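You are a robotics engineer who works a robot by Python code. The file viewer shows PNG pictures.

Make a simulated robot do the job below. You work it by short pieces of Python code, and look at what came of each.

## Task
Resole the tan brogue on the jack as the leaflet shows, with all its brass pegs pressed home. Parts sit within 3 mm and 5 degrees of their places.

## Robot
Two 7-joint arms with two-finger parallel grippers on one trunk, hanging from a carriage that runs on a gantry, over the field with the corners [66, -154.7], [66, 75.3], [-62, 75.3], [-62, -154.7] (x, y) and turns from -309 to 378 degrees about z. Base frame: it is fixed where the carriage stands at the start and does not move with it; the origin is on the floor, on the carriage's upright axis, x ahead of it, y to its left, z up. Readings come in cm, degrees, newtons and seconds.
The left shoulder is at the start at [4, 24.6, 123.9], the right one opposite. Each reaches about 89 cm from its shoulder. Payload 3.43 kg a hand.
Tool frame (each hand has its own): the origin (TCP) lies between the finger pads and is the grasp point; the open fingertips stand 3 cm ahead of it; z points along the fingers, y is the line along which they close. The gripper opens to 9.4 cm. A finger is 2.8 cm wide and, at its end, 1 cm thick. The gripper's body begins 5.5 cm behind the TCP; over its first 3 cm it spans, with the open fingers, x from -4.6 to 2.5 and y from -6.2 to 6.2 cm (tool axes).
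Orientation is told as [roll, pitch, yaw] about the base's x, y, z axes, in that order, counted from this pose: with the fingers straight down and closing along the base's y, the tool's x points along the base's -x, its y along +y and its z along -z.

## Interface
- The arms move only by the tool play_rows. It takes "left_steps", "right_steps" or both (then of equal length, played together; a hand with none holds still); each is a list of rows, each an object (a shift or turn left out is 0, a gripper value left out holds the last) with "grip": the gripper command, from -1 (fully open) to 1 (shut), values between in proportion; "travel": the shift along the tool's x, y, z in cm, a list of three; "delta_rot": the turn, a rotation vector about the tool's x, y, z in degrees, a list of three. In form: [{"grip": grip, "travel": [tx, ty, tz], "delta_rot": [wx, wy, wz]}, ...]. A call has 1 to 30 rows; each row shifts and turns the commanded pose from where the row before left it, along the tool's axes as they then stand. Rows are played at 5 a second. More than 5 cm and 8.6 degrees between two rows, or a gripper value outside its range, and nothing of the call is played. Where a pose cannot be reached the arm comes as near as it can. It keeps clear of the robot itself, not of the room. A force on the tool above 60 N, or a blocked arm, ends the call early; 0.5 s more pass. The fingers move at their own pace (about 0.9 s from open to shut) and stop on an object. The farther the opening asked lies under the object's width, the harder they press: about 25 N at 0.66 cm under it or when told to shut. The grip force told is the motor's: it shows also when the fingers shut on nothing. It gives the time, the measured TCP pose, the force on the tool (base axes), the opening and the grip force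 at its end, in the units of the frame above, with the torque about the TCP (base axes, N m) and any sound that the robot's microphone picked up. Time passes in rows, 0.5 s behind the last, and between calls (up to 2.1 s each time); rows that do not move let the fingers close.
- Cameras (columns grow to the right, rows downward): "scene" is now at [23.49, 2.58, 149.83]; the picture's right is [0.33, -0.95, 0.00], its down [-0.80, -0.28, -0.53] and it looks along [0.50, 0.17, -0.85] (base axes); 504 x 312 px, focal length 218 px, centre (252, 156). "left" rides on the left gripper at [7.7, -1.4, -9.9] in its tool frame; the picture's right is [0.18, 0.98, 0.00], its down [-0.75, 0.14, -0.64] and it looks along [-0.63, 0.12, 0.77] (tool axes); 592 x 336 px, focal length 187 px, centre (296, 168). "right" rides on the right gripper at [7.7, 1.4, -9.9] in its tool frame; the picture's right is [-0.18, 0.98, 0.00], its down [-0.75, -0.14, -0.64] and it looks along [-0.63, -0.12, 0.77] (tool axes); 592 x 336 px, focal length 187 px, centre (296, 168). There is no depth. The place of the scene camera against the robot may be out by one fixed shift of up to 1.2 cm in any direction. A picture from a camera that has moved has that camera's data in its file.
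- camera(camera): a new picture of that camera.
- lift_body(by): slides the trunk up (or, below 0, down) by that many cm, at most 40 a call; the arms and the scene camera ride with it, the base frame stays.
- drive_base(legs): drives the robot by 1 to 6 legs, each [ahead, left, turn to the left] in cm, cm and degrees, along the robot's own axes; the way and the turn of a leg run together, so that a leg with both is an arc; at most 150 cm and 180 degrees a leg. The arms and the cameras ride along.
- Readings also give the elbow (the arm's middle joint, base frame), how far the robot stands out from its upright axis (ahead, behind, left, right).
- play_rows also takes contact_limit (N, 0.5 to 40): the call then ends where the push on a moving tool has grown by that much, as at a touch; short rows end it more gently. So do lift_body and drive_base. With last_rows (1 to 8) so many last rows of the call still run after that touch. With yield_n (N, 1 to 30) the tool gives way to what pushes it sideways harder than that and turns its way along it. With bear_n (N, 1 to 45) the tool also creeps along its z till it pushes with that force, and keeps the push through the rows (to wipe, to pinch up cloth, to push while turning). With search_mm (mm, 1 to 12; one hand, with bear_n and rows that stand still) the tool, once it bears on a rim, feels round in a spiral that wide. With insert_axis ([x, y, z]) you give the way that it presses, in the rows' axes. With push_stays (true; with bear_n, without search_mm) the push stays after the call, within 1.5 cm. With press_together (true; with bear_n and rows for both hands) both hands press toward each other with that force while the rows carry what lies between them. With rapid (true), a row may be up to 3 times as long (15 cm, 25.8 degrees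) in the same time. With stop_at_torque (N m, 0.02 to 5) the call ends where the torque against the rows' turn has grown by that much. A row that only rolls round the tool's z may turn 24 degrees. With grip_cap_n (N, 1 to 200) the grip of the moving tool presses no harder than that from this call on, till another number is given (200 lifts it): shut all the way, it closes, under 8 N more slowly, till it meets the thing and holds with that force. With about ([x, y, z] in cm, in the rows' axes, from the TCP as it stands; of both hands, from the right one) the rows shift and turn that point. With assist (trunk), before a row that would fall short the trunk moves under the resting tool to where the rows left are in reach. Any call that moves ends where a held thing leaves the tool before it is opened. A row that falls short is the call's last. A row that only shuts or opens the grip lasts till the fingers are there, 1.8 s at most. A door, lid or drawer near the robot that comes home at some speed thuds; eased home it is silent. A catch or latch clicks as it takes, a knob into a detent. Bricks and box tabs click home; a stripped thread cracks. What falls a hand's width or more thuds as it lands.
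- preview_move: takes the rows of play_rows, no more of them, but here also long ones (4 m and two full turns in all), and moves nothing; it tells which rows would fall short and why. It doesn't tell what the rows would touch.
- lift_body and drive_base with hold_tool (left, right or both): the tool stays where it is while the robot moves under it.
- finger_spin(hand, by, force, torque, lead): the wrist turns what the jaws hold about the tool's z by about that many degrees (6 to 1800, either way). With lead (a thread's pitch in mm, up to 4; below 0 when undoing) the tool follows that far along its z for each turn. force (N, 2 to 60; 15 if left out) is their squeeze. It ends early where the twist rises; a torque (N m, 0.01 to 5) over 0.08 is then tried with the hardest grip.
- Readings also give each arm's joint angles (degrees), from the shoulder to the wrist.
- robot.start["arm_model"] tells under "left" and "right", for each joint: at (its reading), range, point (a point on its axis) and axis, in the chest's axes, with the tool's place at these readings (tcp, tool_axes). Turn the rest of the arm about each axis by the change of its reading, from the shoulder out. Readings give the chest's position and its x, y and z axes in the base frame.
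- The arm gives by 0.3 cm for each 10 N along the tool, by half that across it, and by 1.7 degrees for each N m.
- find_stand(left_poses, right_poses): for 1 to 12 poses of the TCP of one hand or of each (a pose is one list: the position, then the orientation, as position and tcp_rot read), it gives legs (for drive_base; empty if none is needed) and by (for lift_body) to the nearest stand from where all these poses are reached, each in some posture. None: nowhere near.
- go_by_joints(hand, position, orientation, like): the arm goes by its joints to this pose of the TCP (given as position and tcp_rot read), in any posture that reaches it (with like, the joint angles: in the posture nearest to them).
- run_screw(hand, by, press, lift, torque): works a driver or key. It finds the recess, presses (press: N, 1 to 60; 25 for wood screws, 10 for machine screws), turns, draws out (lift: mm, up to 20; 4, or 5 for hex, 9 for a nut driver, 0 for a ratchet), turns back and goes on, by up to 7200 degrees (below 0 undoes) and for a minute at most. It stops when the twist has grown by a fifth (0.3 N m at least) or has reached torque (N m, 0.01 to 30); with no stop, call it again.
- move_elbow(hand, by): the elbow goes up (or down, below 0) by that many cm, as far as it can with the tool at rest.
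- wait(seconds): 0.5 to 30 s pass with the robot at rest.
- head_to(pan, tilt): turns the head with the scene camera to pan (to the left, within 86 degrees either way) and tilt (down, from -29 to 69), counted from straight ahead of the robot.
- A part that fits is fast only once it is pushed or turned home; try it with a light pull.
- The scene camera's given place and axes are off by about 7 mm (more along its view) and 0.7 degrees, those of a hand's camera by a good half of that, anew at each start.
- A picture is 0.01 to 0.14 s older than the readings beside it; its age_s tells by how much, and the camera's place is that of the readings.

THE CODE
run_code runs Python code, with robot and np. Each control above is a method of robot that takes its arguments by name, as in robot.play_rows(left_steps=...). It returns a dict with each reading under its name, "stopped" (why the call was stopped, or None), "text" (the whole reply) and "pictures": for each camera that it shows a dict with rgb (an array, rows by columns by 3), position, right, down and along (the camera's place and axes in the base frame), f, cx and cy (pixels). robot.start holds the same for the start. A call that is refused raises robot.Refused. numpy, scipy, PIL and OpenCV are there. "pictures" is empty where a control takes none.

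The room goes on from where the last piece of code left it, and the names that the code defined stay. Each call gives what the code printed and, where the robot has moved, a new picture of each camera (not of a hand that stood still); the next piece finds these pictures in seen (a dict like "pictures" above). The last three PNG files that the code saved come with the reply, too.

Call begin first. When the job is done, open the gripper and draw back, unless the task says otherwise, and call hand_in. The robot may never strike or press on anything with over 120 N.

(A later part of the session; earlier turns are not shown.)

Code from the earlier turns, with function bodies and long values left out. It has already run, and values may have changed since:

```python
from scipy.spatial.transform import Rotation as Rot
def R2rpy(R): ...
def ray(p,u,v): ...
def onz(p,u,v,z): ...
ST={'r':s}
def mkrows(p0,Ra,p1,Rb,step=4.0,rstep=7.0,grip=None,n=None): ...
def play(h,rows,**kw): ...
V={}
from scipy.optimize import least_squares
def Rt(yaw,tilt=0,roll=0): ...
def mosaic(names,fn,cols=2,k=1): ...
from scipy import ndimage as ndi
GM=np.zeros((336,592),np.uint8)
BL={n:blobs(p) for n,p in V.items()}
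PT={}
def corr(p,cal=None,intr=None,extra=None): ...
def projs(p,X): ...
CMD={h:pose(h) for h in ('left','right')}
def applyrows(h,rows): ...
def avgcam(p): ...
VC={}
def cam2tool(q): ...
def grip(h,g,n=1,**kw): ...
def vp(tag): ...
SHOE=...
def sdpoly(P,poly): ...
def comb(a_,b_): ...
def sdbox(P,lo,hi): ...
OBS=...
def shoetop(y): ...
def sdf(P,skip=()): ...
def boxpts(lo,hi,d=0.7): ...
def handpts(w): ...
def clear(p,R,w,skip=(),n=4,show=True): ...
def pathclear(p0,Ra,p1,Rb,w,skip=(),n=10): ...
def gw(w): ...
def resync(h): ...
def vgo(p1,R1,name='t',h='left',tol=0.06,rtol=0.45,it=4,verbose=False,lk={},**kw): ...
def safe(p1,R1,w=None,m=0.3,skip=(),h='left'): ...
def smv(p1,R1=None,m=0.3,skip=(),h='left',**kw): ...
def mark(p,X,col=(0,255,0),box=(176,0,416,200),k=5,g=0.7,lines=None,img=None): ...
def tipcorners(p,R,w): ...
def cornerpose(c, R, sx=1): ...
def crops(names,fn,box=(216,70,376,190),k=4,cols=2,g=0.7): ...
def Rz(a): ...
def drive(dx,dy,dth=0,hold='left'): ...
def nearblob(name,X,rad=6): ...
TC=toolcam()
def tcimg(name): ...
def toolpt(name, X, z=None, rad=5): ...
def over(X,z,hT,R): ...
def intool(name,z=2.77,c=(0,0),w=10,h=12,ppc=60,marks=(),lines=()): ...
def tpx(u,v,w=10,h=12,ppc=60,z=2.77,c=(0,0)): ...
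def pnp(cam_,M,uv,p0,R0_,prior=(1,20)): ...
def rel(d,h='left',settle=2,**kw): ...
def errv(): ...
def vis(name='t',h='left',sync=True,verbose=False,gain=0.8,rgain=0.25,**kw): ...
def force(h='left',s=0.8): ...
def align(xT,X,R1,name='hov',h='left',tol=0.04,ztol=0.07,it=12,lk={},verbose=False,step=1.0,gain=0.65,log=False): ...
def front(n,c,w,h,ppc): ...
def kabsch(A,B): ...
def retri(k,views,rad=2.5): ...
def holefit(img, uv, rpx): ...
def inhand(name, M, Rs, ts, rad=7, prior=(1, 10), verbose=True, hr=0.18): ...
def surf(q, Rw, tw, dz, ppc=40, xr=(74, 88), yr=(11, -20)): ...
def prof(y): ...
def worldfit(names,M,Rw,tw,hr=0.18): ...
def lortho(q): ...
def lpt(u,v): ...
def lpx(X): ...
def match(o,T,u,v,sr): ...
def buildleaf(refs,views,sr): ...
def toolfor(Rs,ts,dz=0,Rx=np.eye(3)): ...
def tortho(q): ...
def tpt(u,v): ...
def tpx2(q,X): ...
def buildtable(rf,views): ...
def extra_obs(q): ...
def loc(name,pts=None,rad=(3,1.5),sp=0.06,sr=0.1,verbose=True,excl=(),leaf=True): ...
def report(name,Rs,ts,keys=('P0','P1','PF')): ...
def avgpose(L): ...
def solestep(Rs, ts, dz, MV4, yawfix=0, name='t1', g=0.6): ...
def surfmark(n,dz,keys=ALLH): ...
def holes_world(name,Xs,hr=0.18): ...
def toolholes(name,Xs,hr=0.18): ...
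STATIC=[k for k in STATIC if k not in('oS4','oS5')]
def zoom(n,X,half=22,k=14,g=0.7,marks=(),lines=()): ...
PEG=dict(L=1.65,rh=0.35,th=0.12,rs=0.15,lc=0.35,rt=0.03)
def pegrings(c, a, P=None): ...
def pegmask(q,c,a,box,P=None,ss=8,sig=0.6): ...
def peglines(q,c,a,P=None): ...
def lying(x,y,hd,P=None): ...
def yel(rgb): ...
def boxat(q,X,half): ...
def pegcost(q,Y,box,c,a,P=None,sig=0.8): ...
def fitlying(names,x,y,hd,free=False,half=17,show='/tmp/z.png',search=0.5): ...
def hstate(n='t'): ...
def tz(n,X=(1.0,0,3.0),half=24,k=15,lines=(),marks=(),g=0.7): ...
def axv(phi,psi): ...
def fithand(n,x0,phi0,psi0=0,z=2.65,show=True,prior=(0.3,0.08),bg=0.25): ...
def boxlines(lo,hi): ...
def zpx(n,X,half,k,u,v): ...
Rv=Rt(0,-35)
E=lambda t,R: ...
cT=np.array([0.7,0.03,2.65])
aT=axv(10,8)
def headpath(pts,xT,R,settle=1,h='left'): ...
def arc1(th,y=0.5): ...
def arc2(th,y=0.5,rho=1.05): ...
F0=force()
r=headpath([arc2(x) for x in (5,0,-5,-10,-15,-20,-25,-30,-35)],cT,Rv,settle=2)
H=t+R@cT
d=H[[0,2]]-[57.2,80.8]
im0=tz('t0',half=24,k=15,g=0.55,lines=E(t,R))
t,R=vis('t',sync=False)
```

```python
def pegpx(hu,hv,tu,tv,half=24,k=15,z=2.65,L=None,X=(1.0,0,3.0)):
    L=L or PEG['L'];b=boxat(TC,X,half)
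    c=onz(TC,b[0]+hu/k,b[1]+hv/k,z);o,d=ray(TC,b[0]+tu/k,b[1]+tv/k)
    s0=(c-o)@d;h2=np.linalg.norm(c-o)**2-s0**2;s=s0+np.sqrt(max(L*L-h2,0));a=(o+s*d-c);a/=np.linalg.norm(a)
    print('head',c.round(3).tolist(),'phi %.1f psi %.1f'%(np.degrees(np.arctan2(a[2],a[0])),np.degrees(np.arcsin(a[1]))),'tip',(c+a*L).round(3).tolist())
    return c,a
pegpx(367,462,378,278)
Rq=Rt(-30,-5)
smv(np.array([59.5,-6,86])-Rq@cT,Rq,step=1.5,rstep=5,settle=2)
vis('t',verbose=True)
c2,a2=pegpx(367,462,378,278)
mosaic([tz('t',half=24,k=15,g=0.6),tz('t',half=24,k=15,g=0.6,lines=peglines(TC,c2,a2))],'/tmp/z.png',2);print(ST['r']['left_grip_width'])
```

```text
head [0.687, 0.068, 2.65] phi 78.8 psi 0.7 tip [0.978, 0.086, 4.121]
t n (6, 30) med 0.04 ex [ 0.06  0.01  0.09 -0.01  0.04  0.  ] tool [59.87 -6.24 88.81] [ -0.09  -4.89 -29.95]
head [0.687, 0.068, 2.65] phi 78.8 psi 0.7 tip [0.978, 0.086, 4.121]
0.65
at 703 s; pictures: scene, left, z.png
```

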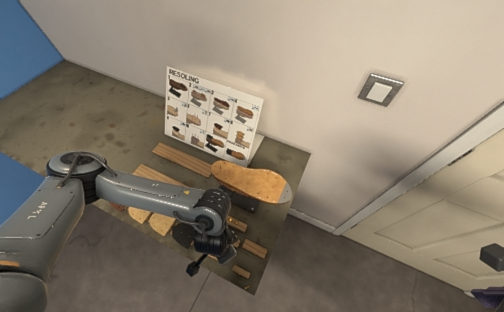

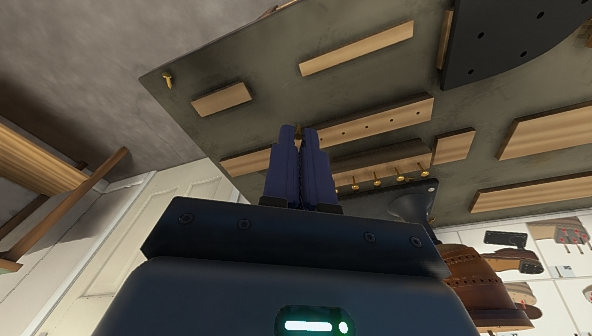

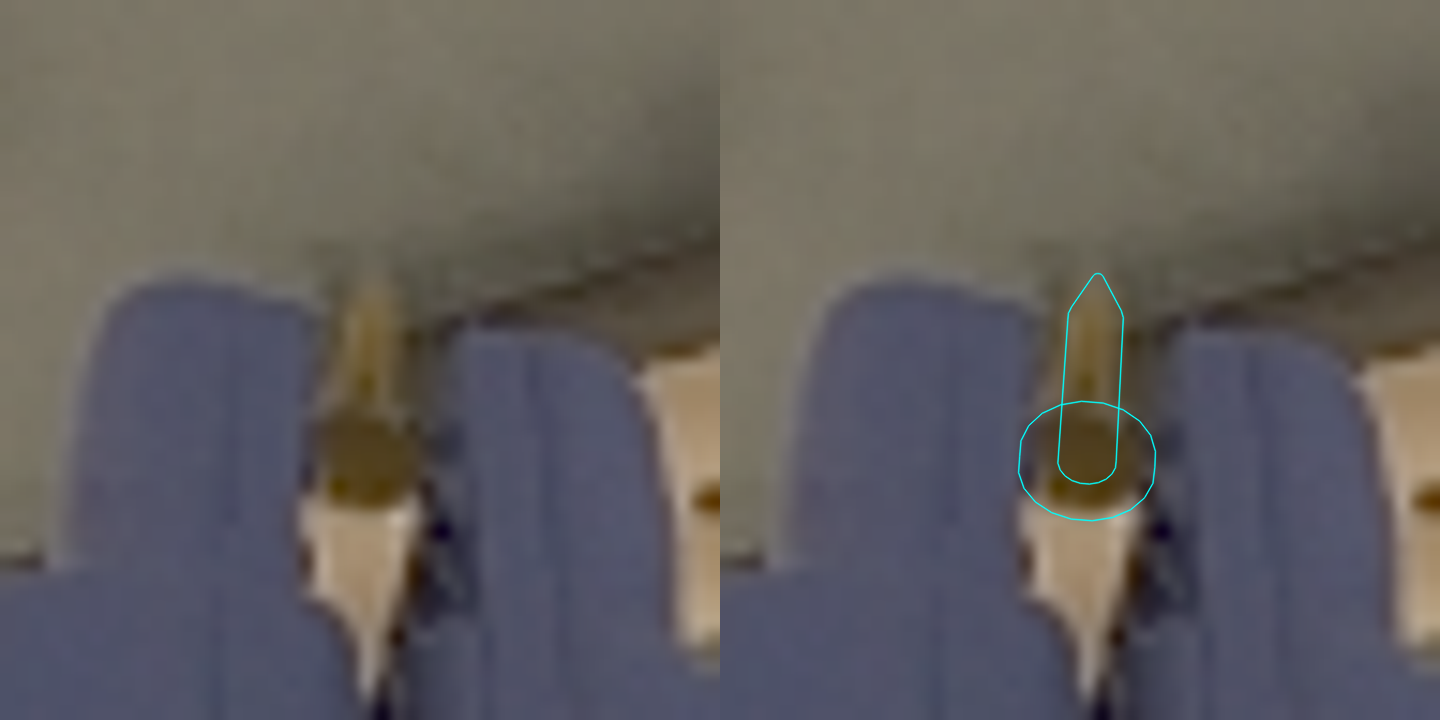

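```python
for k in ['S0','S1','S2','S3','S4','S5','H0','H3']: print(k,PT[k],PT['o'+k],PT['o'+k]-PT[k])
cT,aT=c2,a2;tT=cT+aT*PEG['L']
def Rfor(aT,yaw,d=(0,0,-1)):
    R0=Rt(yaw,0);a=R0@aT;d=np.array(d,float)/np.linalg.norm(d);v=np.cross(a,d);s=np.linalg.norm(v)
    return Rot.from_rotvec(v/max(s,1e-9)*np.arctan2(s,a@d)).as_matrix()@R0
Ri=Rfor(aT,-90);print(R2rpy(Ri))
smv([62,-6,100],Rt(-55,-8),step=2.5,rstep=6)
smv([70,-8,106],Ri,step=2.5,rstep=6)
X=PT['oS1']
smv(X+[0,0,2.0]-Ri@tT,Ri,step=2,settle=2)
t,R=vis('t',verbose=True);print(ST['r']['left_grip_width'],ST['r']['left_joint angles'])
```

```text
S0 [84.57 -8.92 97.14] [84.54 -8.94 98.  ] [-0.03 -0.01  0.87]
S1 [77.03 -8.92 97.13] [76.99 -8.93 98.01] [-0.03 -0.    0.88]
S2 [ 84.47 -12.12  97.1 ] [ 84.44 -12.13  97.97] [-0.04 -0.01  0.87]
S3 [ 77.22 -12.13  97.1 ] [ 77.19 -12.13  97.99] [-0.04 -0.    0.89]
S4 [ 81.88 -16.72  96.56] [ 81.83 -16.73  97.23] [-0.04 -0.01  0.67]
S5 [ 79.57 -16.73  96.55] [ 79.52 -16.74  97.23] [-0.04 -0.01  0.68]
H0 [80.47  8.78 94.97] [80.45  8.77 95.82] [-0.02 -0.01  0.84]
H3 [83.05  3.08 95.11] [83.03  3.07 95.96] [-0.02 -0.01  0.85]
[ -0.7  -11.2  -89.93]
t n (3, 4) med 0.06 ex [-0.05 -0.03 -0.01 -0.01 -0.06 -0.06] tool [ 76.87  -9.11 104.17] [ -0.47 -11.32 -90.12]
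0.65 [92.1, 36.0, -101.7, 102.7, -69.2, 4.3, 66.6]
at 708 s; pictures: scene, left
```

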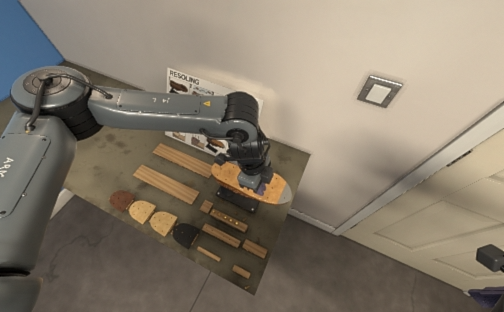

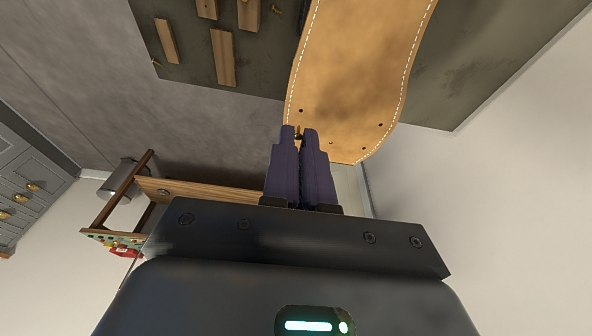

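```python
t,R=align(tT,X+[0,0,0.55],Ri,log=True,tol=0.03,lk=dict(rad=(3,1.5)))
print(VC['hov']['n'])
def circ(X,r=0.175): th=np.linspace(0,6.284,25);return np.array(X)+r*np.c_[np.cos(th),np.sin(th),0*th]
def pegview(n,X,half=22,k=16,g=0.9):
    t,R=cam2tool(VC[n]);ax=np.array([X,X+[0,0,0.6]])
    return [tz(n,half=half,k=k,g=g),tz(n,half=half,k=k,g=g,lines=peglines(TC,cT,aT)+[(circ(X)-t)@R,(ax-t)@R])]
mosaic(pegview('hov',X),'/tmp/z.png',2)
```

```text
align 2 err [-0.014, -0.018, 0.032] rot [-0.   -0.07 -0.08] F [0.6, 1.0, 0.3] [[-0.01, -0.03, 0.14], [-0.01, -0.02, 0.03]]
(4, 5)
at 710 s; pictures: scene, left, z.png
```

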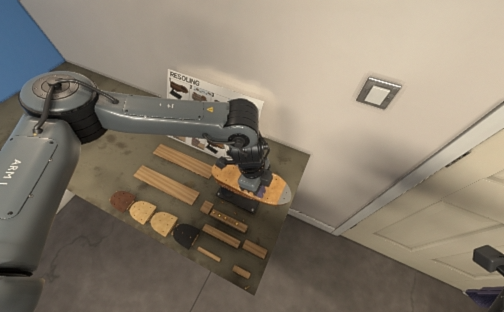

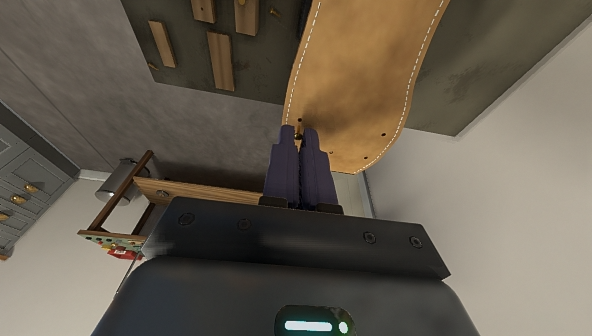

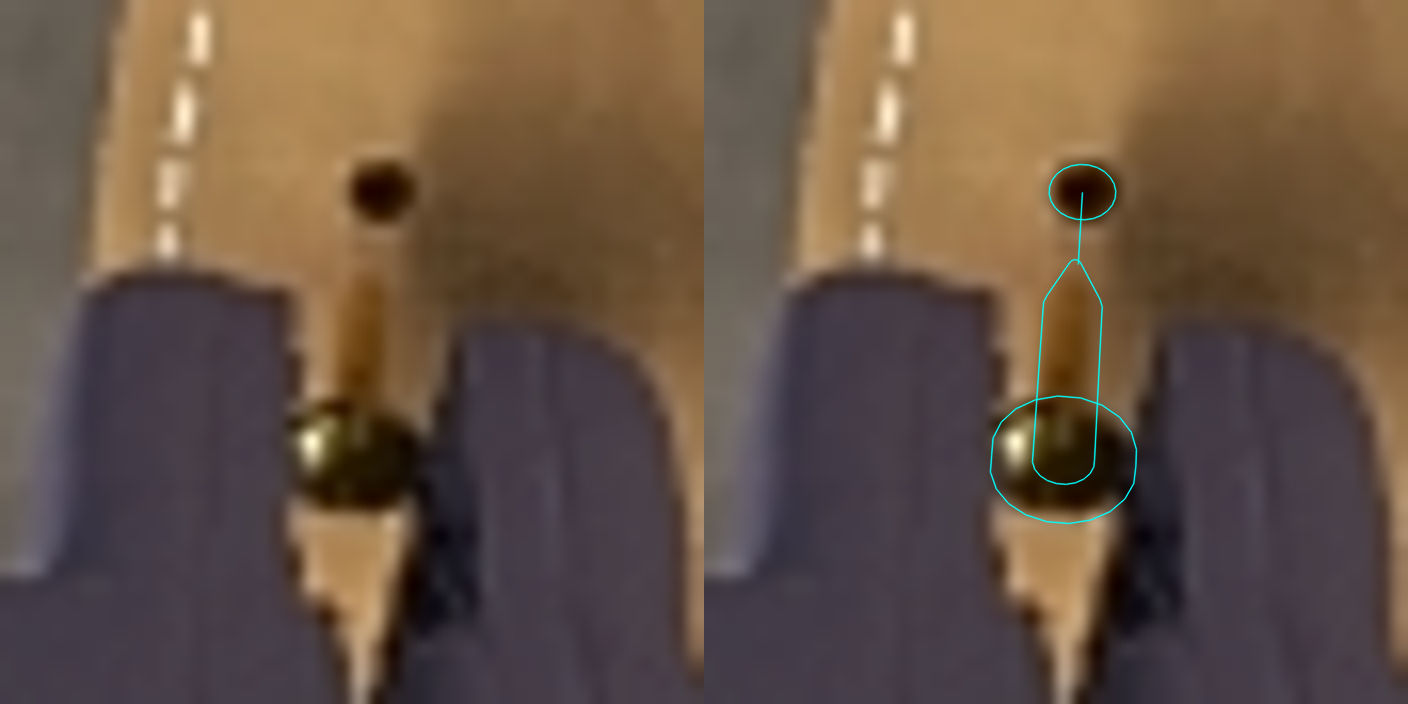

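```python
def dn(d,X,key,n='t',F0=None):
    r=rel(d,n=1);t,R=vis(n,sync=False,excl=(key,));F=force()-F0
    print('tip-hole',(t+R@tT-X).round(3).tolist(),'F',F,'w',ST['r']['left_grip_width'],VC[n]['n'],r['stopped']);return t+R@tT-X,F
F0=force()
e,F=dn([0,0,-0.45],X,'oS1','t0',F0)
if np.linalg.norm(e[:2])<0.08:
    e,F=dn([-e[0]*.6,-e[1]*.6,-0.4],X,'oS1','t',F0)
mosaic([pegview('t0',X)[0],pegview('t',X)[0]],'/tmp/z.png',2)
```

```text
tip-hole [-0.068, 0.071, 0.173] F [-0.16 -0.14 -0.35] w 0.65 (2, 5) None
at 712 s; pictures: scene, left, z.png
```

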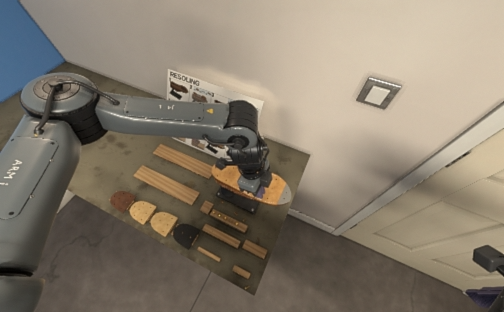

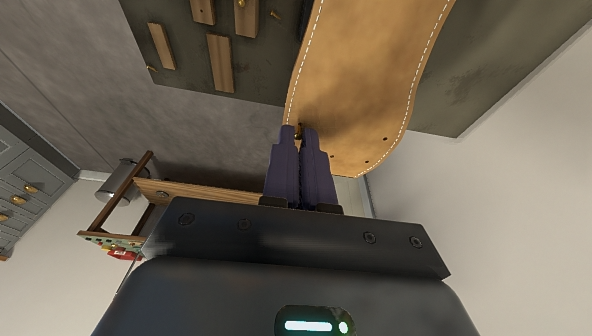

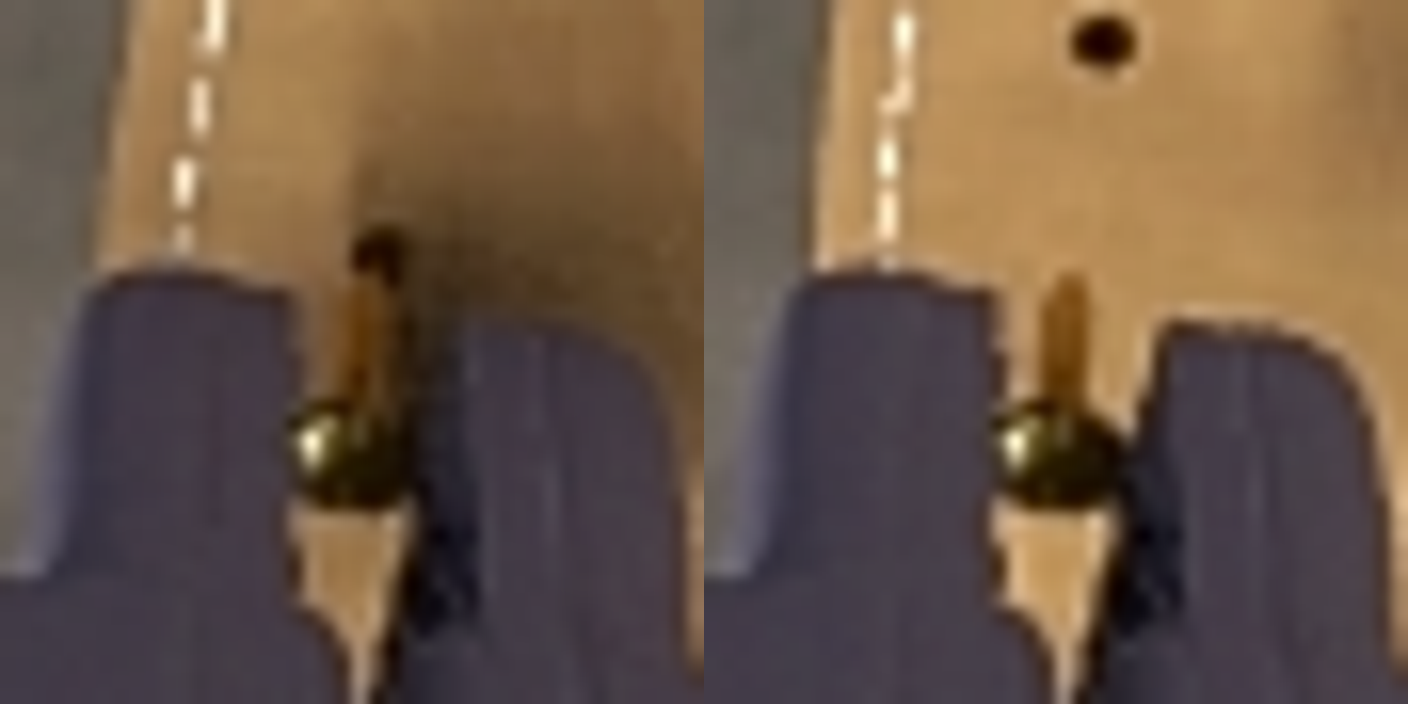

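```python
def wblobs(p):
    f=p['rgb'].astype(float);g=np.log(f[...,2]+10)
    d=ndi.gaussian_filter(g,0.9)-ndi.gaussian_filter(g,2.0)
    mx=(d==ndi.maximum_filter(d,3))&(d>0.07)&(GM==0);out=[]
    for v,u in zip(*np.nonzero(mx)):
        if u<4 or v<4 or u>587 or v>331: continue
        H=np.array([[d[v,u+1]+d[v,u-1]-2*d[v,u],(d[v+1,u+1]+d[v-1,u-1]-d[v+1,u-1]-d[v-1,u+1])/4],[0,d[v+1,u]+d[v-1,u]-2*d[v,u]]]);H[1,0]=H[0,1]
        ev=np.linalg.eigvalsh(H)
        if ev[1]>=0 or ev[0]/ev[1]>7: continue
        o=-np.linalg.solve(H,[(d[v,u+1]-d[v,u-1])/2,(d[v+1,u]-d[v-1,u])/2])
        if np.abs(o).max()>1: continue
        out.append((u+o[0]+.5,v+o[1]+.5,d[v,u]))
    return np.array(out).reshape(-1,3)
def onsole(q,u,v,dz=0.87):
    o,d=ray(q,u,v);z=97.5
    for i in range(8):
        X=o+d*(z-o[2])/d[2];z=float(prof(np.array([X[1]]))[0])+dz
    return X
STI=np.zeros((0,3))
def addstitch(n,maxd=21):
    global STI
    q=VC[n];new=[]
    for u,v,s in wblobs(q):
        if ray(q,u,v)[1][2]>-0.45: continue
        X=onsole(q,u,v);e=sdpoly(X[None,:2],SHOE)[0]
        if -1.1<e<0.1 and -15<X[1]<10.5 and np.linalg.norm(X-q['position'])<maxd and (len(STI)==0 or np.linalg.norm(STI-X,axis=1).min()>0.25): new.append(X)
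    STI=np.vstack([STI,np.array(new).reshape(-1,3)]);print('stitches',len(new),len(STI))
addstitch('hov')
loc0=loc if 'loc0' not in globals() else loc0
def loc(name,pts=None,rad=(3,1.5),sp=0.06,sr=0.1,verbose=True,excl=(),leaf=True):
    p=V[name];A=avgcam(p);pts=[k for k in (STATIC if pts is None else pts) if k not in excl];X=np.array([PT[k] for k in pts]).reshape(-1,3);ex=np.zeros(6);B=BL[name]
    XL=np.zeros((0,3));OL=np.zeros((0,2));XX=XL;O=OL;ns=0;nh=0
    if leaf:
        ob=extra_obs(corr(A))
        if ob: XL=np.array([a_[0] for a_ in ob]);OL=np.array([a_[1] for a_ in ob])
    W=wblobs(p) if len(STI) and A['position'][2]>101 else np.zeros((0,3))
    for it,rd in enumerate(list(rad)+([rad[-1]]*2 if len(W) else [])):
        qq=corr(A,extra=ex);uv,z=projs(qq,X);I=[];O=[]
        for i in range(len(pts)):
            if z[i]<3 or len(B)==0: continue
            d=np.linalg.norm(B[:,:2]-uv[i],axis=1);j=d.argmin()
            if d[j]<rd*max(1,18/z[i]): I.append(i);O.append(B[j,:2])
        XS=[];OS=[]
        if it>=len(rad):
            uv,z=projs(qq,STI)
            for i in range(len(STI)):
                if z[i]<3 or z[i]>22: continue
                d=np.linalg.norm(W[:,:2]-uv[i],axis=1);j=d.argmin()
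                if d[j]<(1.6 if it==len(rad) else 0.9): XS.append(STI[i]);OS.append(W[j,:2])
        XS=np.array(XS).reshape(-1,3);OS=np.array(OS).reshape(-1,2);ns=len(XS);nh=len(I)
        XX=np.vstack([X[I],XL,XS]);O=np.vstack([np.array(O).reshape(-1,2),OL,OS]);sg=np.r_[np.full(len(I),.2),np.full(len(XL),.3*max(1,np.sqrt(len(XL)/12))),np.full(ns,.35*max(1,np.sqrt(ns/25)))][:,None]
        if not len(XX): continue
        f=lambda e:np.r_[((projs(corr(A,extra=e),XX)[0]-O)/sg).ravel(),e[:3]/sp,e[3:]/sr]
        ex=least_squares(f,ex,loss='cauchy',f_scale=2.5).x
    q=corr(A,extra=ex);VC[name]=q;q['n']=(nh,len(XL),ns)
    if verbose:
        rs=(projs(q,XX)[0]-O) if len(XX) else np.zeros((1,2))
        t,R=cam2tool(q);print(name,'n',q['n'],'med',round(float(np.median(np.abs(rs))),2),'ex',ex,'tool',t,R2rpy(R))
    return q
for n in ['hov','t','t0']:
    loc(n,excl=('oS1',) if n=='t0' else ());t,R=cam2tool(VC[n]);print((t+R@tT-X).round(3))
mosaic([mark(VC['t0'],STI,box=(260,0,470,190),k=5,g=1)],'/tmp/z.png',1)
```

```text
stitches 45 45
hov n (4, 5, 45) med 0.0 ex [-0.03 -0.03 -0.09 -0.   -0.02 -0.04] tool [ 76.94  -9.11 102.82] [ -0.63 -11.2  -90.02]
[-0.01 -0.02  0.58]
t n (3, 4, 36) med 0.16 ex [-0.04 -0.02 -0.02 -0.03 -0.05 -0.09] tool [ 76.87  -9.11 104.17] [ -0.48 -11.34 -90.14]
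[-0.07 -0.03  1.93]
t0 n (2, 5, 32) med 0.12 ex [ 0.02  0.04 -0.01 -0.01 -0.02 -0.09] tool [ 76.88  -9.   102.4 ] [ -0.61 -11.29 -90.08]
[-0.07  0.08  0.16]
at 712 s; pictures: z.png
```

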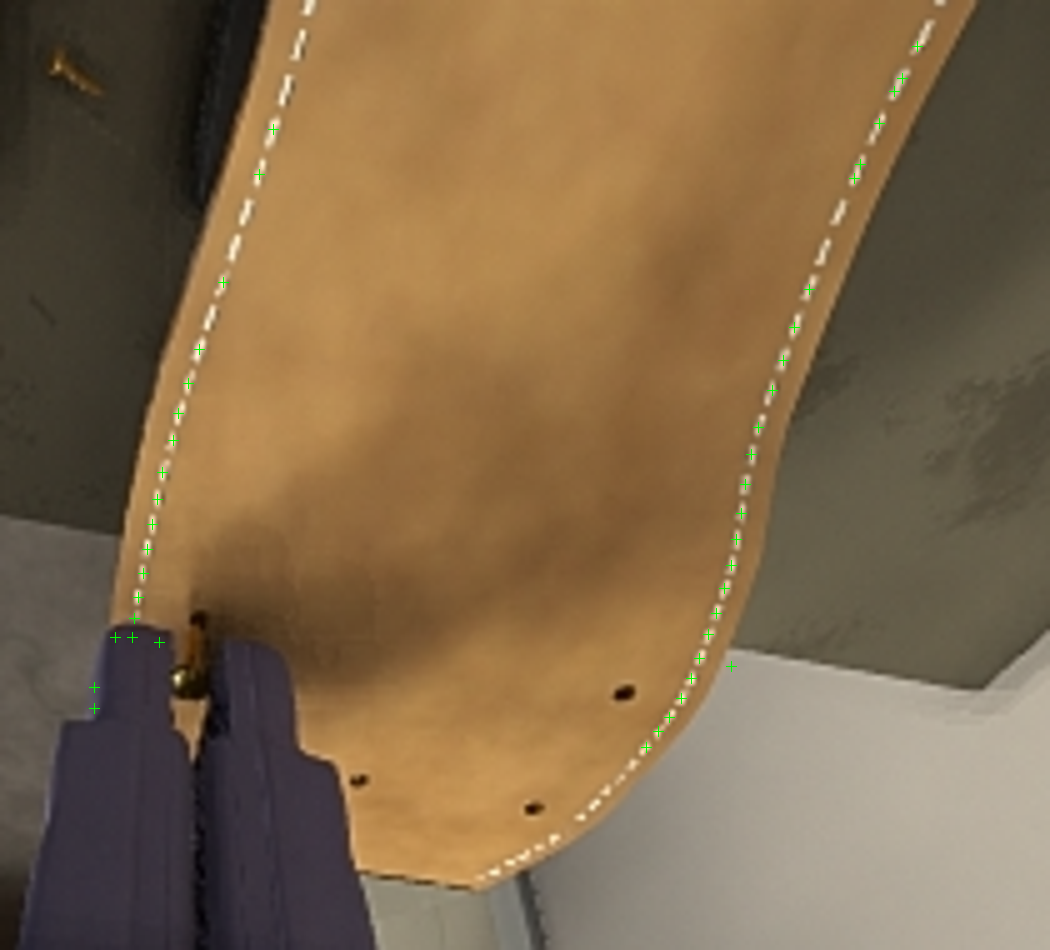

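```python
uv=projs(VC['hov'],STI)[0];STI=STI[~((uv[:,0]>268)&(uv[:,0]<325)&(uv[:,1]>122.5))];print(len(STI))
t,R=align(tT,X+[0,0,0.14],Ri,log=True,tol=0.035,lk=dict(excl=('oS1',)))
F0=force()
e,F=dn([0,0,-0.42],X,'oS1','t',F0)
mosaic([pegview('hov',X)[0],pegview('t',X)[0]],'/tmp/z.png',2)
```

```text
40
align 5 err [0.004, 0.004, 0.043] rot [-0.09 -0.07 -0.15] F [0.1, 0.2, 0.6] [[-0.08, 0.07, 0.01], [0.01, 0.13, 0.0], [-0.05, -0.02, -0.09], [-0.04, -0.02, -0.1], [0.0, 0.0, 0.04]]
tip-hole [0.083, 0.041, -0.23] F [ 0.37  0.17 -0.04] w 0.65 (2, 5, 32) None
at 717 s; pictures: scene, left, z.png
```

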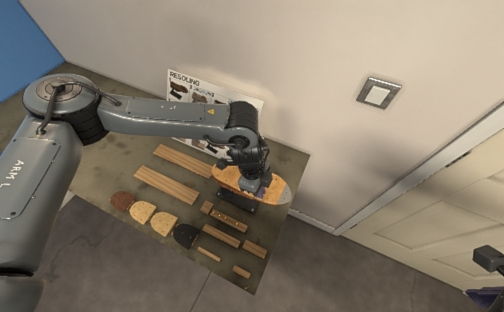

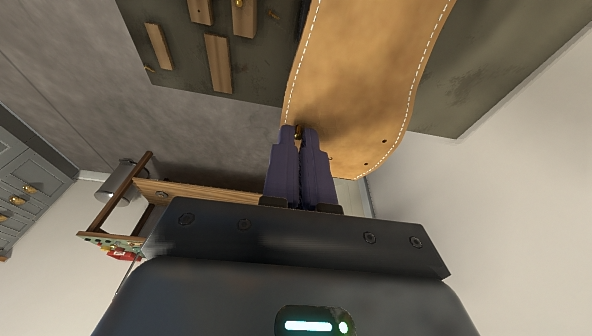

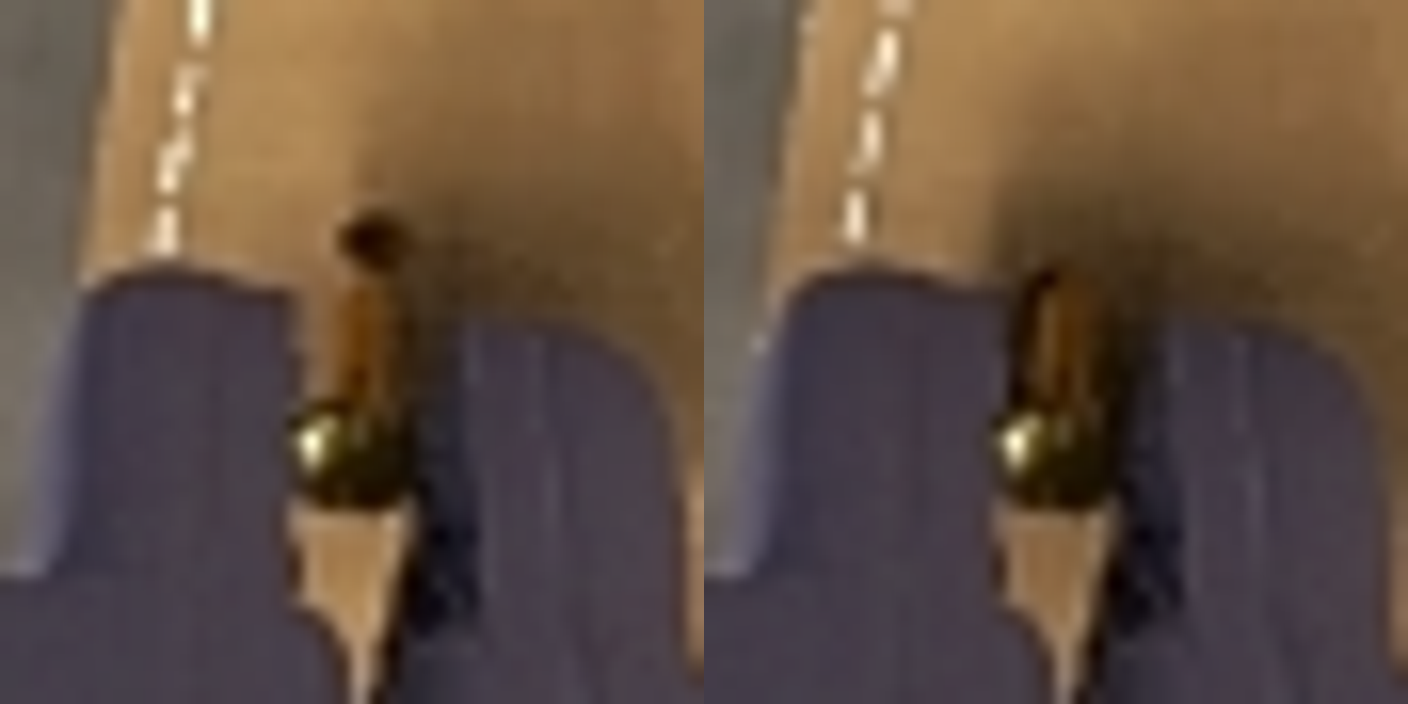

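```python
ims=[]
for i in range(4):
    e,F=dn([-e[0]*.7,-e[1]*.7,max(-0.22,-0.9-e[2])],X,'oS1','t',F0);ims.append(pegview('t',X,k=11)[0])
    if F[2]>2.5 or e[2]<-0.82: break
mosaic(ims,'/tmp/z.png',2 if len(ims)!=3 else 3)
```

```text
tip-hole [0.097, 0.027, -0.429] F [-0.19  0.21  1.99] w 0.65 (2, 5, 33) None
tip-hole [0.09, 0.028, -0.543] F [0.64 0.61 3.91] w 0.65 (2, 5, 33) None
at 720 s; pictures: scene, left, z.png
```

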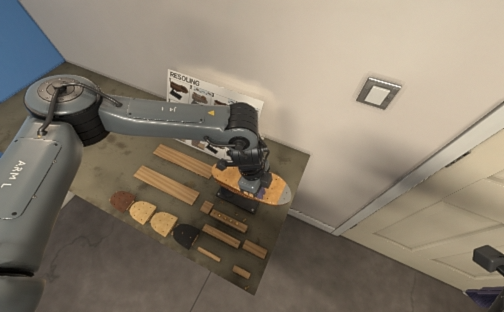

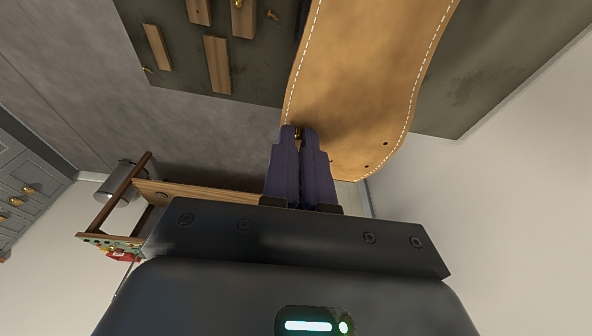

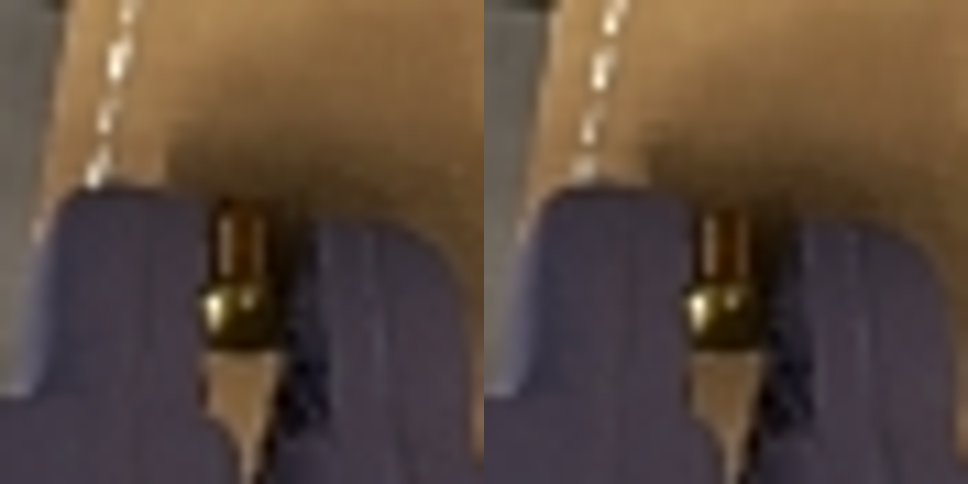

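```python
ims=[]
e,F=dn([-0.06,-0.02,-0.02],X,'oS1','t',F0);ims.append(pegview('t',X,k=11)[0])
for i in range(2):
    e,F=dn([-e[0]*.4,-e[1]*.4,-0.18],X,'oS1','t',F0);ims.append(pegview('t',X,k=11)[0])
    if F[2]>9 or e[2]<-0.82: break
mosaic(ims,'/tmp/z.png',2 if len(ims)!=3 else 3)
```

```text
tip-hole [0.026, -0.013, -0.589] F [0.85 0.87 3.62] w 0.64 (2, 5, 27) None
tip-hole [0.066, -0.117, -0.708] F [ 0.32 -0.53  5.03] w 0.65 (2, 5, 28) None
tip-hole [0.043, -0.061, -0.881] F [ 0.48 -0.01  4.99] w 0.65 (2, 5, 29) None
at 724 s; pictures: scene, left, z.png
```

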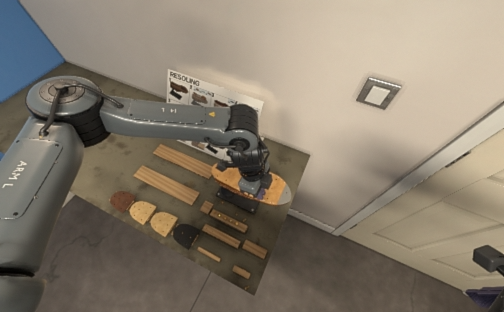

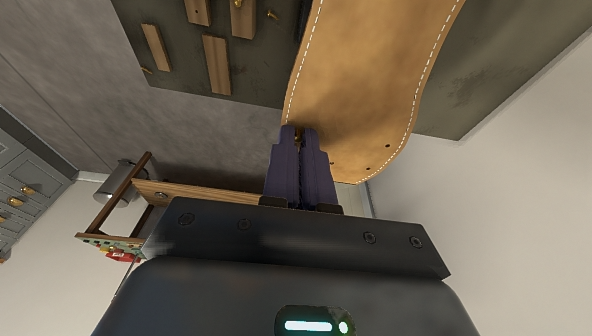

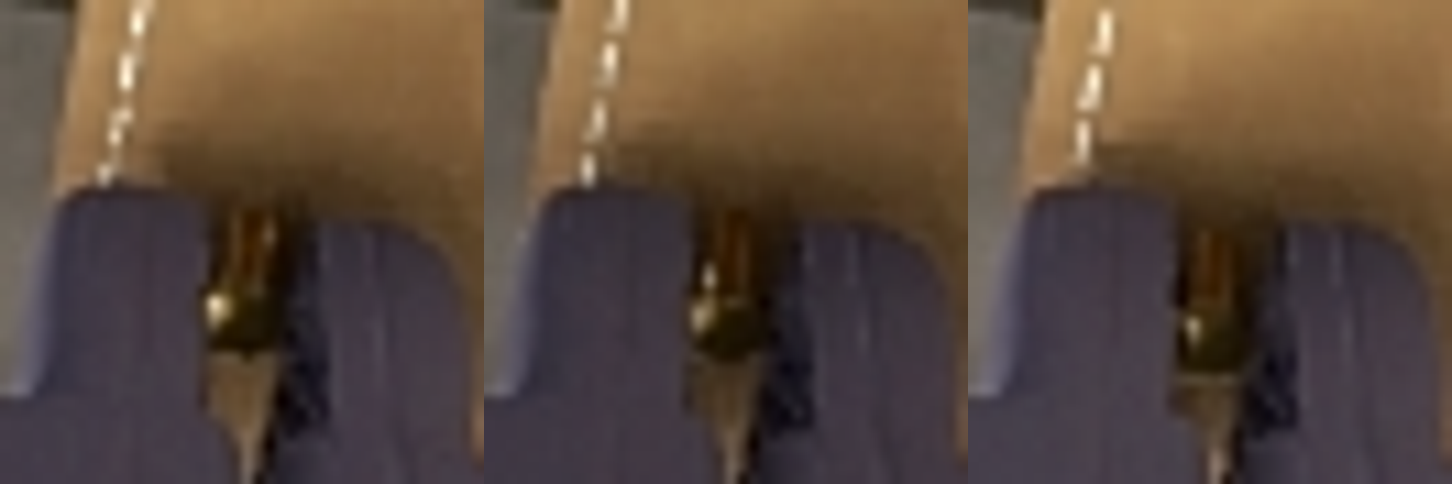

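```python
r=grip('left',gw(1.7),grip_cap_n=200);print(r['left_grip_width'],force()-F0)
vis('t0',sync=True,excl=('oS1',))
rel([0,0,2.0],n=3)
STATIC.remove('oS1')
smv(CMD['left'][0]+[0,-1.5,0.0],Rt(-90,-30),step=1.5,settle=2)
vis('t',verbose=True)
def standing(X,d): return X+[0,0,PEG['L']-d],np.array([0,0,-1.])
mosaic([zoom('t0',X,half=22,k=16,g=0.9)[0],zoom('t',X,half=22,k=16,g=0.9)[0],zoom('t0',X,half=22,k=16,g=0.9,lines=peglines(VC['t0'],*standing(X,0.5)))[0],zoom('t',X,half=22,k=16,g=0.9,lines=peglines(VC['t'],*standing(X,0.5)))[0]],'/tmp/z.png',2)
```

```text
1.74 [ 0.16  0.23 -0.04]
t n (3, 0, 21) med 0.19 ex [ 0.09  0.02 -0.04 -0.06 -0.06 -0.07] tool [ 76.77 -10.63 103.21] [  0.28 -30.05 -90.04]
at 728 s; pictures: scene, left, z.png
```

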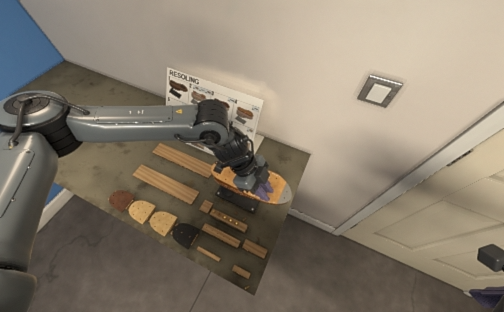

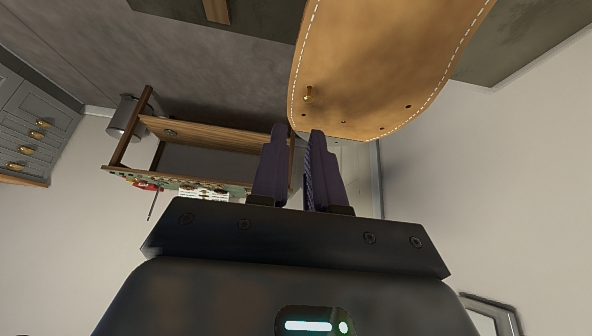

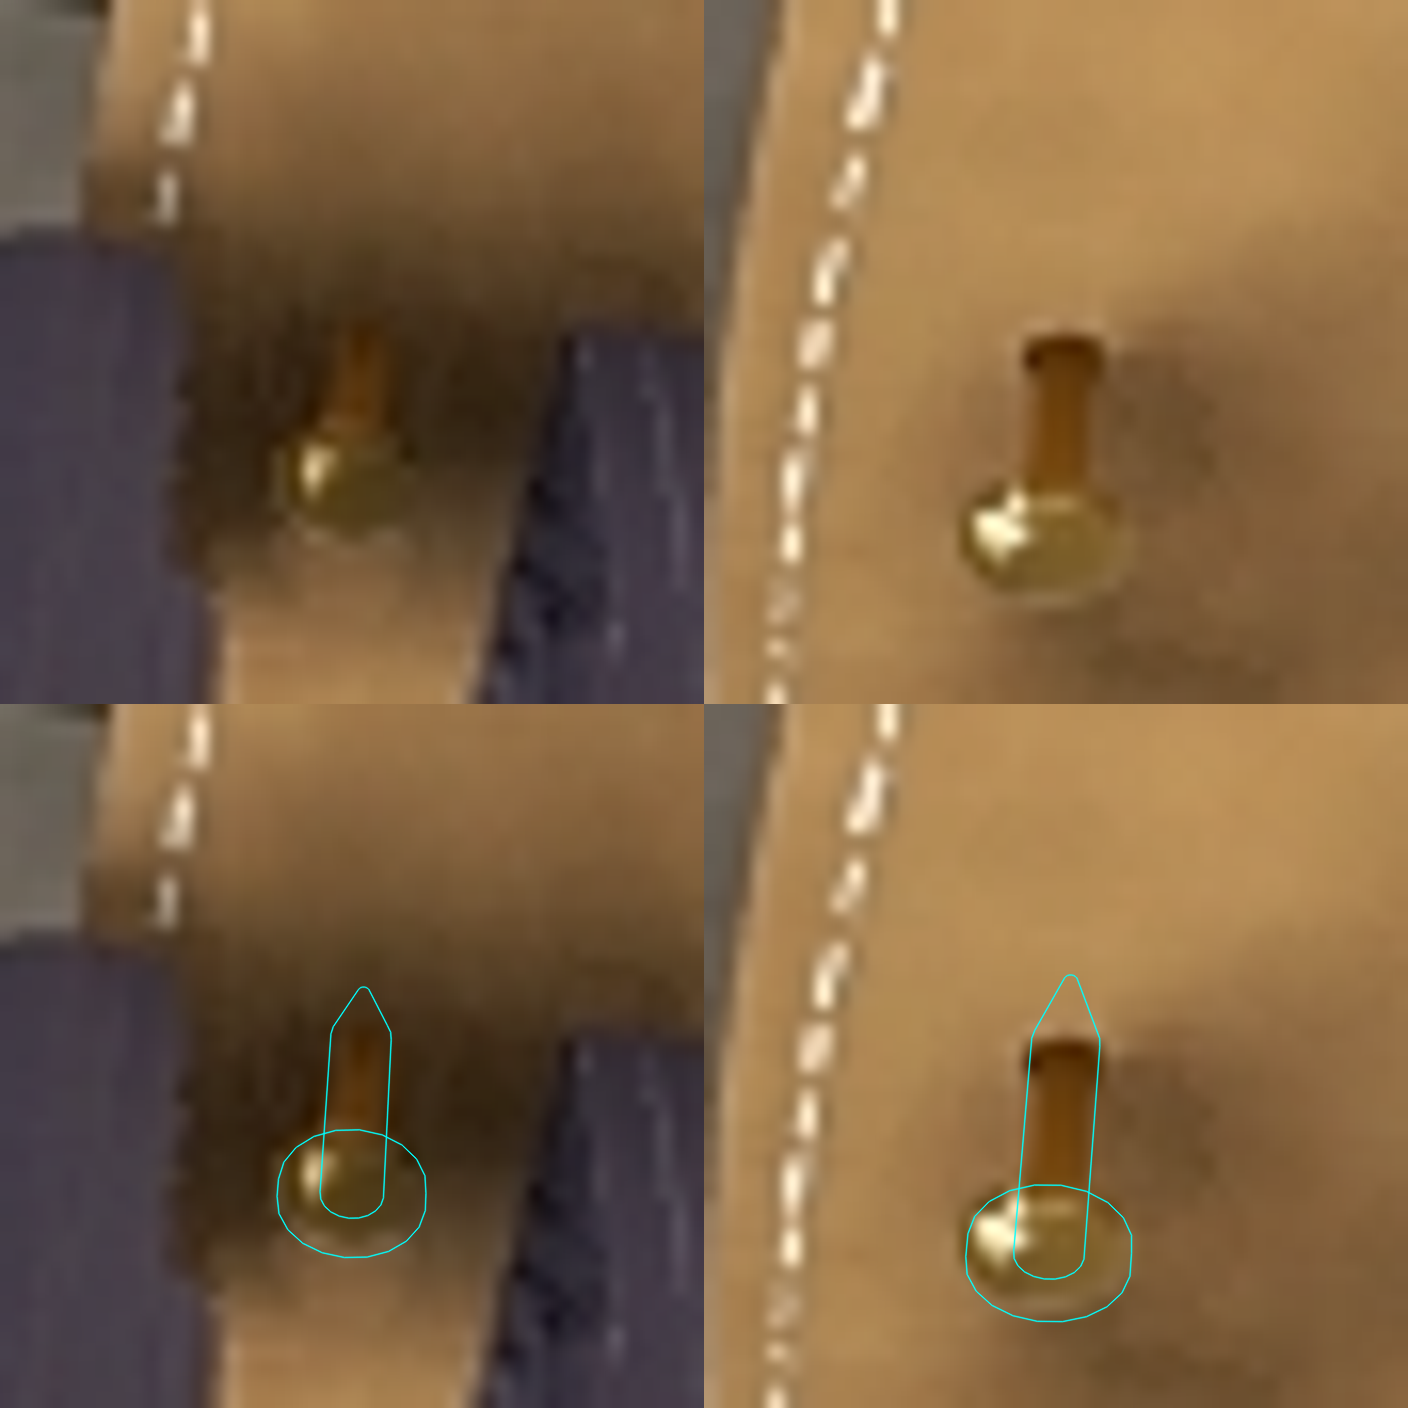

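```python
addstitch('t');uv=projs(VC['t'],STI)[0]
print(prof(np.array([-6,-7.5,-8.9,-10.3,-12.1,-13.5,-15,-16.7,-18]))+0.87)
R0=Rt(-90,0);pT=np.array([0.0,0.05,3.0])
smv(X+[0,0,2.6]-R0@pT,R0,step=1.5)
grip('left',1)
t,R=align(pT,X+[0,0,1.3],R0,tol=0.06,log=True)
F0=force()
def press(X,pT,F0,fmax=25,step=0.2,n=14,zend=-9):
    t,R=vis('t',sync=False);e=t+R@pT-X
    for i in range(n):
        k=0.4 if np.linalg.norm(e[:2])>0.08 else 0
        r=rel([-k*e[0],-k*e[1],-step],n=1);t,R=vis('t',sync=False);e=t+R@pT-X;F=force(s=0.5)-F0
        print('tips-hole',e.round(2).tolist(),'F',F.round(1).tolist(),'w',r['left_grip_width'],r['stopped'] or '',[l for l in r['text'].split('\n') if 'sound' in l.lower() or 'hear' in l.lower()])
        if F[2]>fmax or r['stopped'] or e[2]<zend: break
    return e,F
e,F=press(X,pT,F0,fmax=20)
```

```text
stitches 25 65
[97.63 97.89 98.01 98.04 97.97 97.84 97.67 97.43 97.22]
align 4 err [-0.027, 0.017, -0.002] rot [ -0.02   0.23 -33.52] F [-0.5, 0.3, 0.6] [[0.16, -2.68, 0.11], [0.17, -0.15, -0.08], [0.04, -0.06, 0.04], [-0.03, 0.02, -0.0]]
left t 735.4 pos [76.81, -6.31, 102.03] rot [-0.4, 0.1, -89.9] F [-0.3, 0.3, 0.6] T [-0.02, 0.03, -0.02] w 0.0 g 18.5 stop None
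    cmd [ 76.92  -8.91 102.11] meas-cmd [-0.11  2.6  -0.08] rot err 89.9 q [98.8, 29.9, -114.5, 101.6, -69.1, 3.7, 70.6]
tips-hole [-0.12, 0.02, 1.06] F [-0.1, 0.3, -0.3] w 0.0  []
left t 736.6 pos [76.88, -6.33, 101.99] rot [-0.4, 0.1, -89.9] F [1.0, 0.4, 0.0] T [-0.03, -0.01, -0.03] w 0.0 g 18.0 stop None
    cmd [ 76.96  -8.92 101.91] meas-cmd [-0.08  2.59  0.08] rot err 89.9 q [98.6, 29.7, -114.5, 101.3, -68.9, 3.6, 70.6]
tips-hole [-0.01, -0.03, 0.92] F [0.0, 0.2, 0.0] w 0.0  []
left t 737.8 pos [76.88, -6.35, 101.6] rot [-0.4, 0.1, -89.9] F [-0.1, 0.5, -0.9] T [0.01, -0.03, 0.03] w 0.0 g 18.3 stop None
    cmd [ 76.96  -8.92 101.71] meas-cmd [-0.08  2.57 -0.11] rot err 89.9 q [98.3, 29.6, -114.6, 101.1, -68.7, 3.4, 70.5]
tips-hole [-0.07, -0.09, 0.63] F [-0.0, -0.2, -0.1] w 0.0  []
left t 739.0 pos [76.83, -6.35, 101.46] rot [-0.4, 0.1, -89.9] F [0.3, -0.3, 0.0] T [0.0, 0.06, -0.03] w 0.0 g 18.3 stop None
    cmd [ 76.99  -8.88 101.51] meas-cmd [-0.16  2.53 -0.05] rot err 89.9 q [98.2, 29.6, -114.7, 101.0, -68.6, 3.2, 70.4]
tips-hole [-0.04, -0.03, 0.46] F [-0.1, -0.2, -0.2] w 0.0  []
left t 740.2 pos [76.82, -6.38, 101.3] rot [-0.4, 0.1, -89.9] F [-0.3, -0.1, 0.4] T [-0.01, -0.02, 0.0] w 0.0 g 18.2 stop None
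    cmd [ 76.99  -8.88 101.31] meas-cmd [-0.17  2.5  -0.01] rot err 89.9 q [98.0, 29.5, -114.7, 100.9, -68.5, 3.1, 70.3]
tips-hole [-0.05, -0.09, 0.31] F [-0.1, 0.2, -0.6] w 0.0  []
left t 741.4 pos [76.98, -6.35, 101.05] rot [-0.4, 0.1, -89.9] F [-0.5, 0.3, -0.3] T [0.02, -0.04, 0.01] w 0.0 g 18.8 stop None
    cmd [ 77.01  -8.85 101.11] meas-cmd [-0.03  2.5  -0.06] rot err 89.9 q [97.7, 29.5, -114.9, 100.7, -68.3, 2.9, 70.1]
tips-hole [-0.01, -0.01, -0.02] F [-0.4, 0.3, 0.0] w 0.0  []
left t 742.6 pos [76.91, -6.29, 100.8] rot [-0.4, 0.1, -89.9] F [-0.6, -0.4, 0.0] T [-0.02, 0.0, 0.03] w 0.0 g 18.3 stop None
    cmd [ 77.01  -8.85 100.91] meas-cmd [-0.1   2.56 -0.11] rot err 89.9 q [97.5, 29.5, -114.9, 100.5, -68.2, 2.7, 70.1]
tips-hole [-0.07, -0.02, -0.14] F [-0.4, 0.2, -0.0] w 0.0  []
left t 743.8 pos [76.92, -6.28, 100.79] rot [-0.4, 0.0, -90.0] F [-1.0, 1.0, 5.1] T [-0.08, 0.04, -0.05] w 0.0 g 17.9 stop None
    cmd [ 77.01  -8.85 100.71] meas-cmd [-0.09  2.57  0.08] rot err 90.0 q [97.4, 29.5, -114.9, 100.5, -68.1, 2.7, 70.0]
tips-hole [-0.04, 0.02, -0.17] F [-0.9, 0.8, 4.9] w 0.0  []
left t 745.0 pos [76.92, -6.28, 100.77] rot [-0.3, 0.0, -89.9] F [-1.4, 2.3, 9.4] T [-0.05, 0.03, 0.0] w 0.0 g 18.3 stop None
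    cmd [ 77.01  -8.85 100.51] meas-cmd [-0.09  2.57  0.26] rot err 89.9 q [97.4, 29.6, -114.8, 100.6, -68.0, 2.6, 70.0]
tips-hole [-0.08, -0.06, -0.14] F [-1.2, 1.6, 9.2] w 0.0  []
left t 746.2 pos [76.94, -6.27, 100.77] rot [-0.2, -0.2, -90.0] F [-4.3, 1.8, 15.1] T [-0.16, 0.09, -0.05] w 0.0 g 19.0 stop None
    cmd [ 77.04  -8.82 100.31] meas-cmd [-0.1   2.55  0.46] rot err 90.0 q [97.3, 29.7, -114.8, 100.5, -68.0, 2.8, 69.8]
tips-hole [0.01, 0.02, -0.19] F [-4.2, 2.3, 15.3] w 0.0  []
left t 747.4 pos [76.94, -6.27, 100.76] rot [-0.2, -0.2, -90.0] F [-4.5, 3.3, 21.3] T [-0.2, 0.12, -0.04] w 0.0 g 18.5 stop None
    cmd [ 77.04  -8.82 100.11] meas-cmd [-0.1   2.55  0.65] rot err 90.0 q [97.2, 29.7, -114.7, 100.6, -67.9, 2.7, 69.8]
tips-hole [0.01, 0.02, -0.19] F [-4.2, 3.4, 19.6] w 0.0  []
left t 748.6 pos [76.95, -6.26, 100.76] rot [-0.2, -0.5, -90.2] F [-7.4, 2.9, 25.3] T [-0.31, 0.16, -0.02] w 0.0 g 18.3 stop None
    cmd [77.04 -8.82 99.91] meas-cmd [-0.09  2.56  0.85] rot err 90.2 q [97.2, 29.8, -114.7, 100.4, -67.9, 2.9, 69.6]
tips-hole [-0.02, 0.0, -0.19] F [-7.9, 3.1, 25.3] w 0.0  []
at 749 s; pictures: scene, left
```

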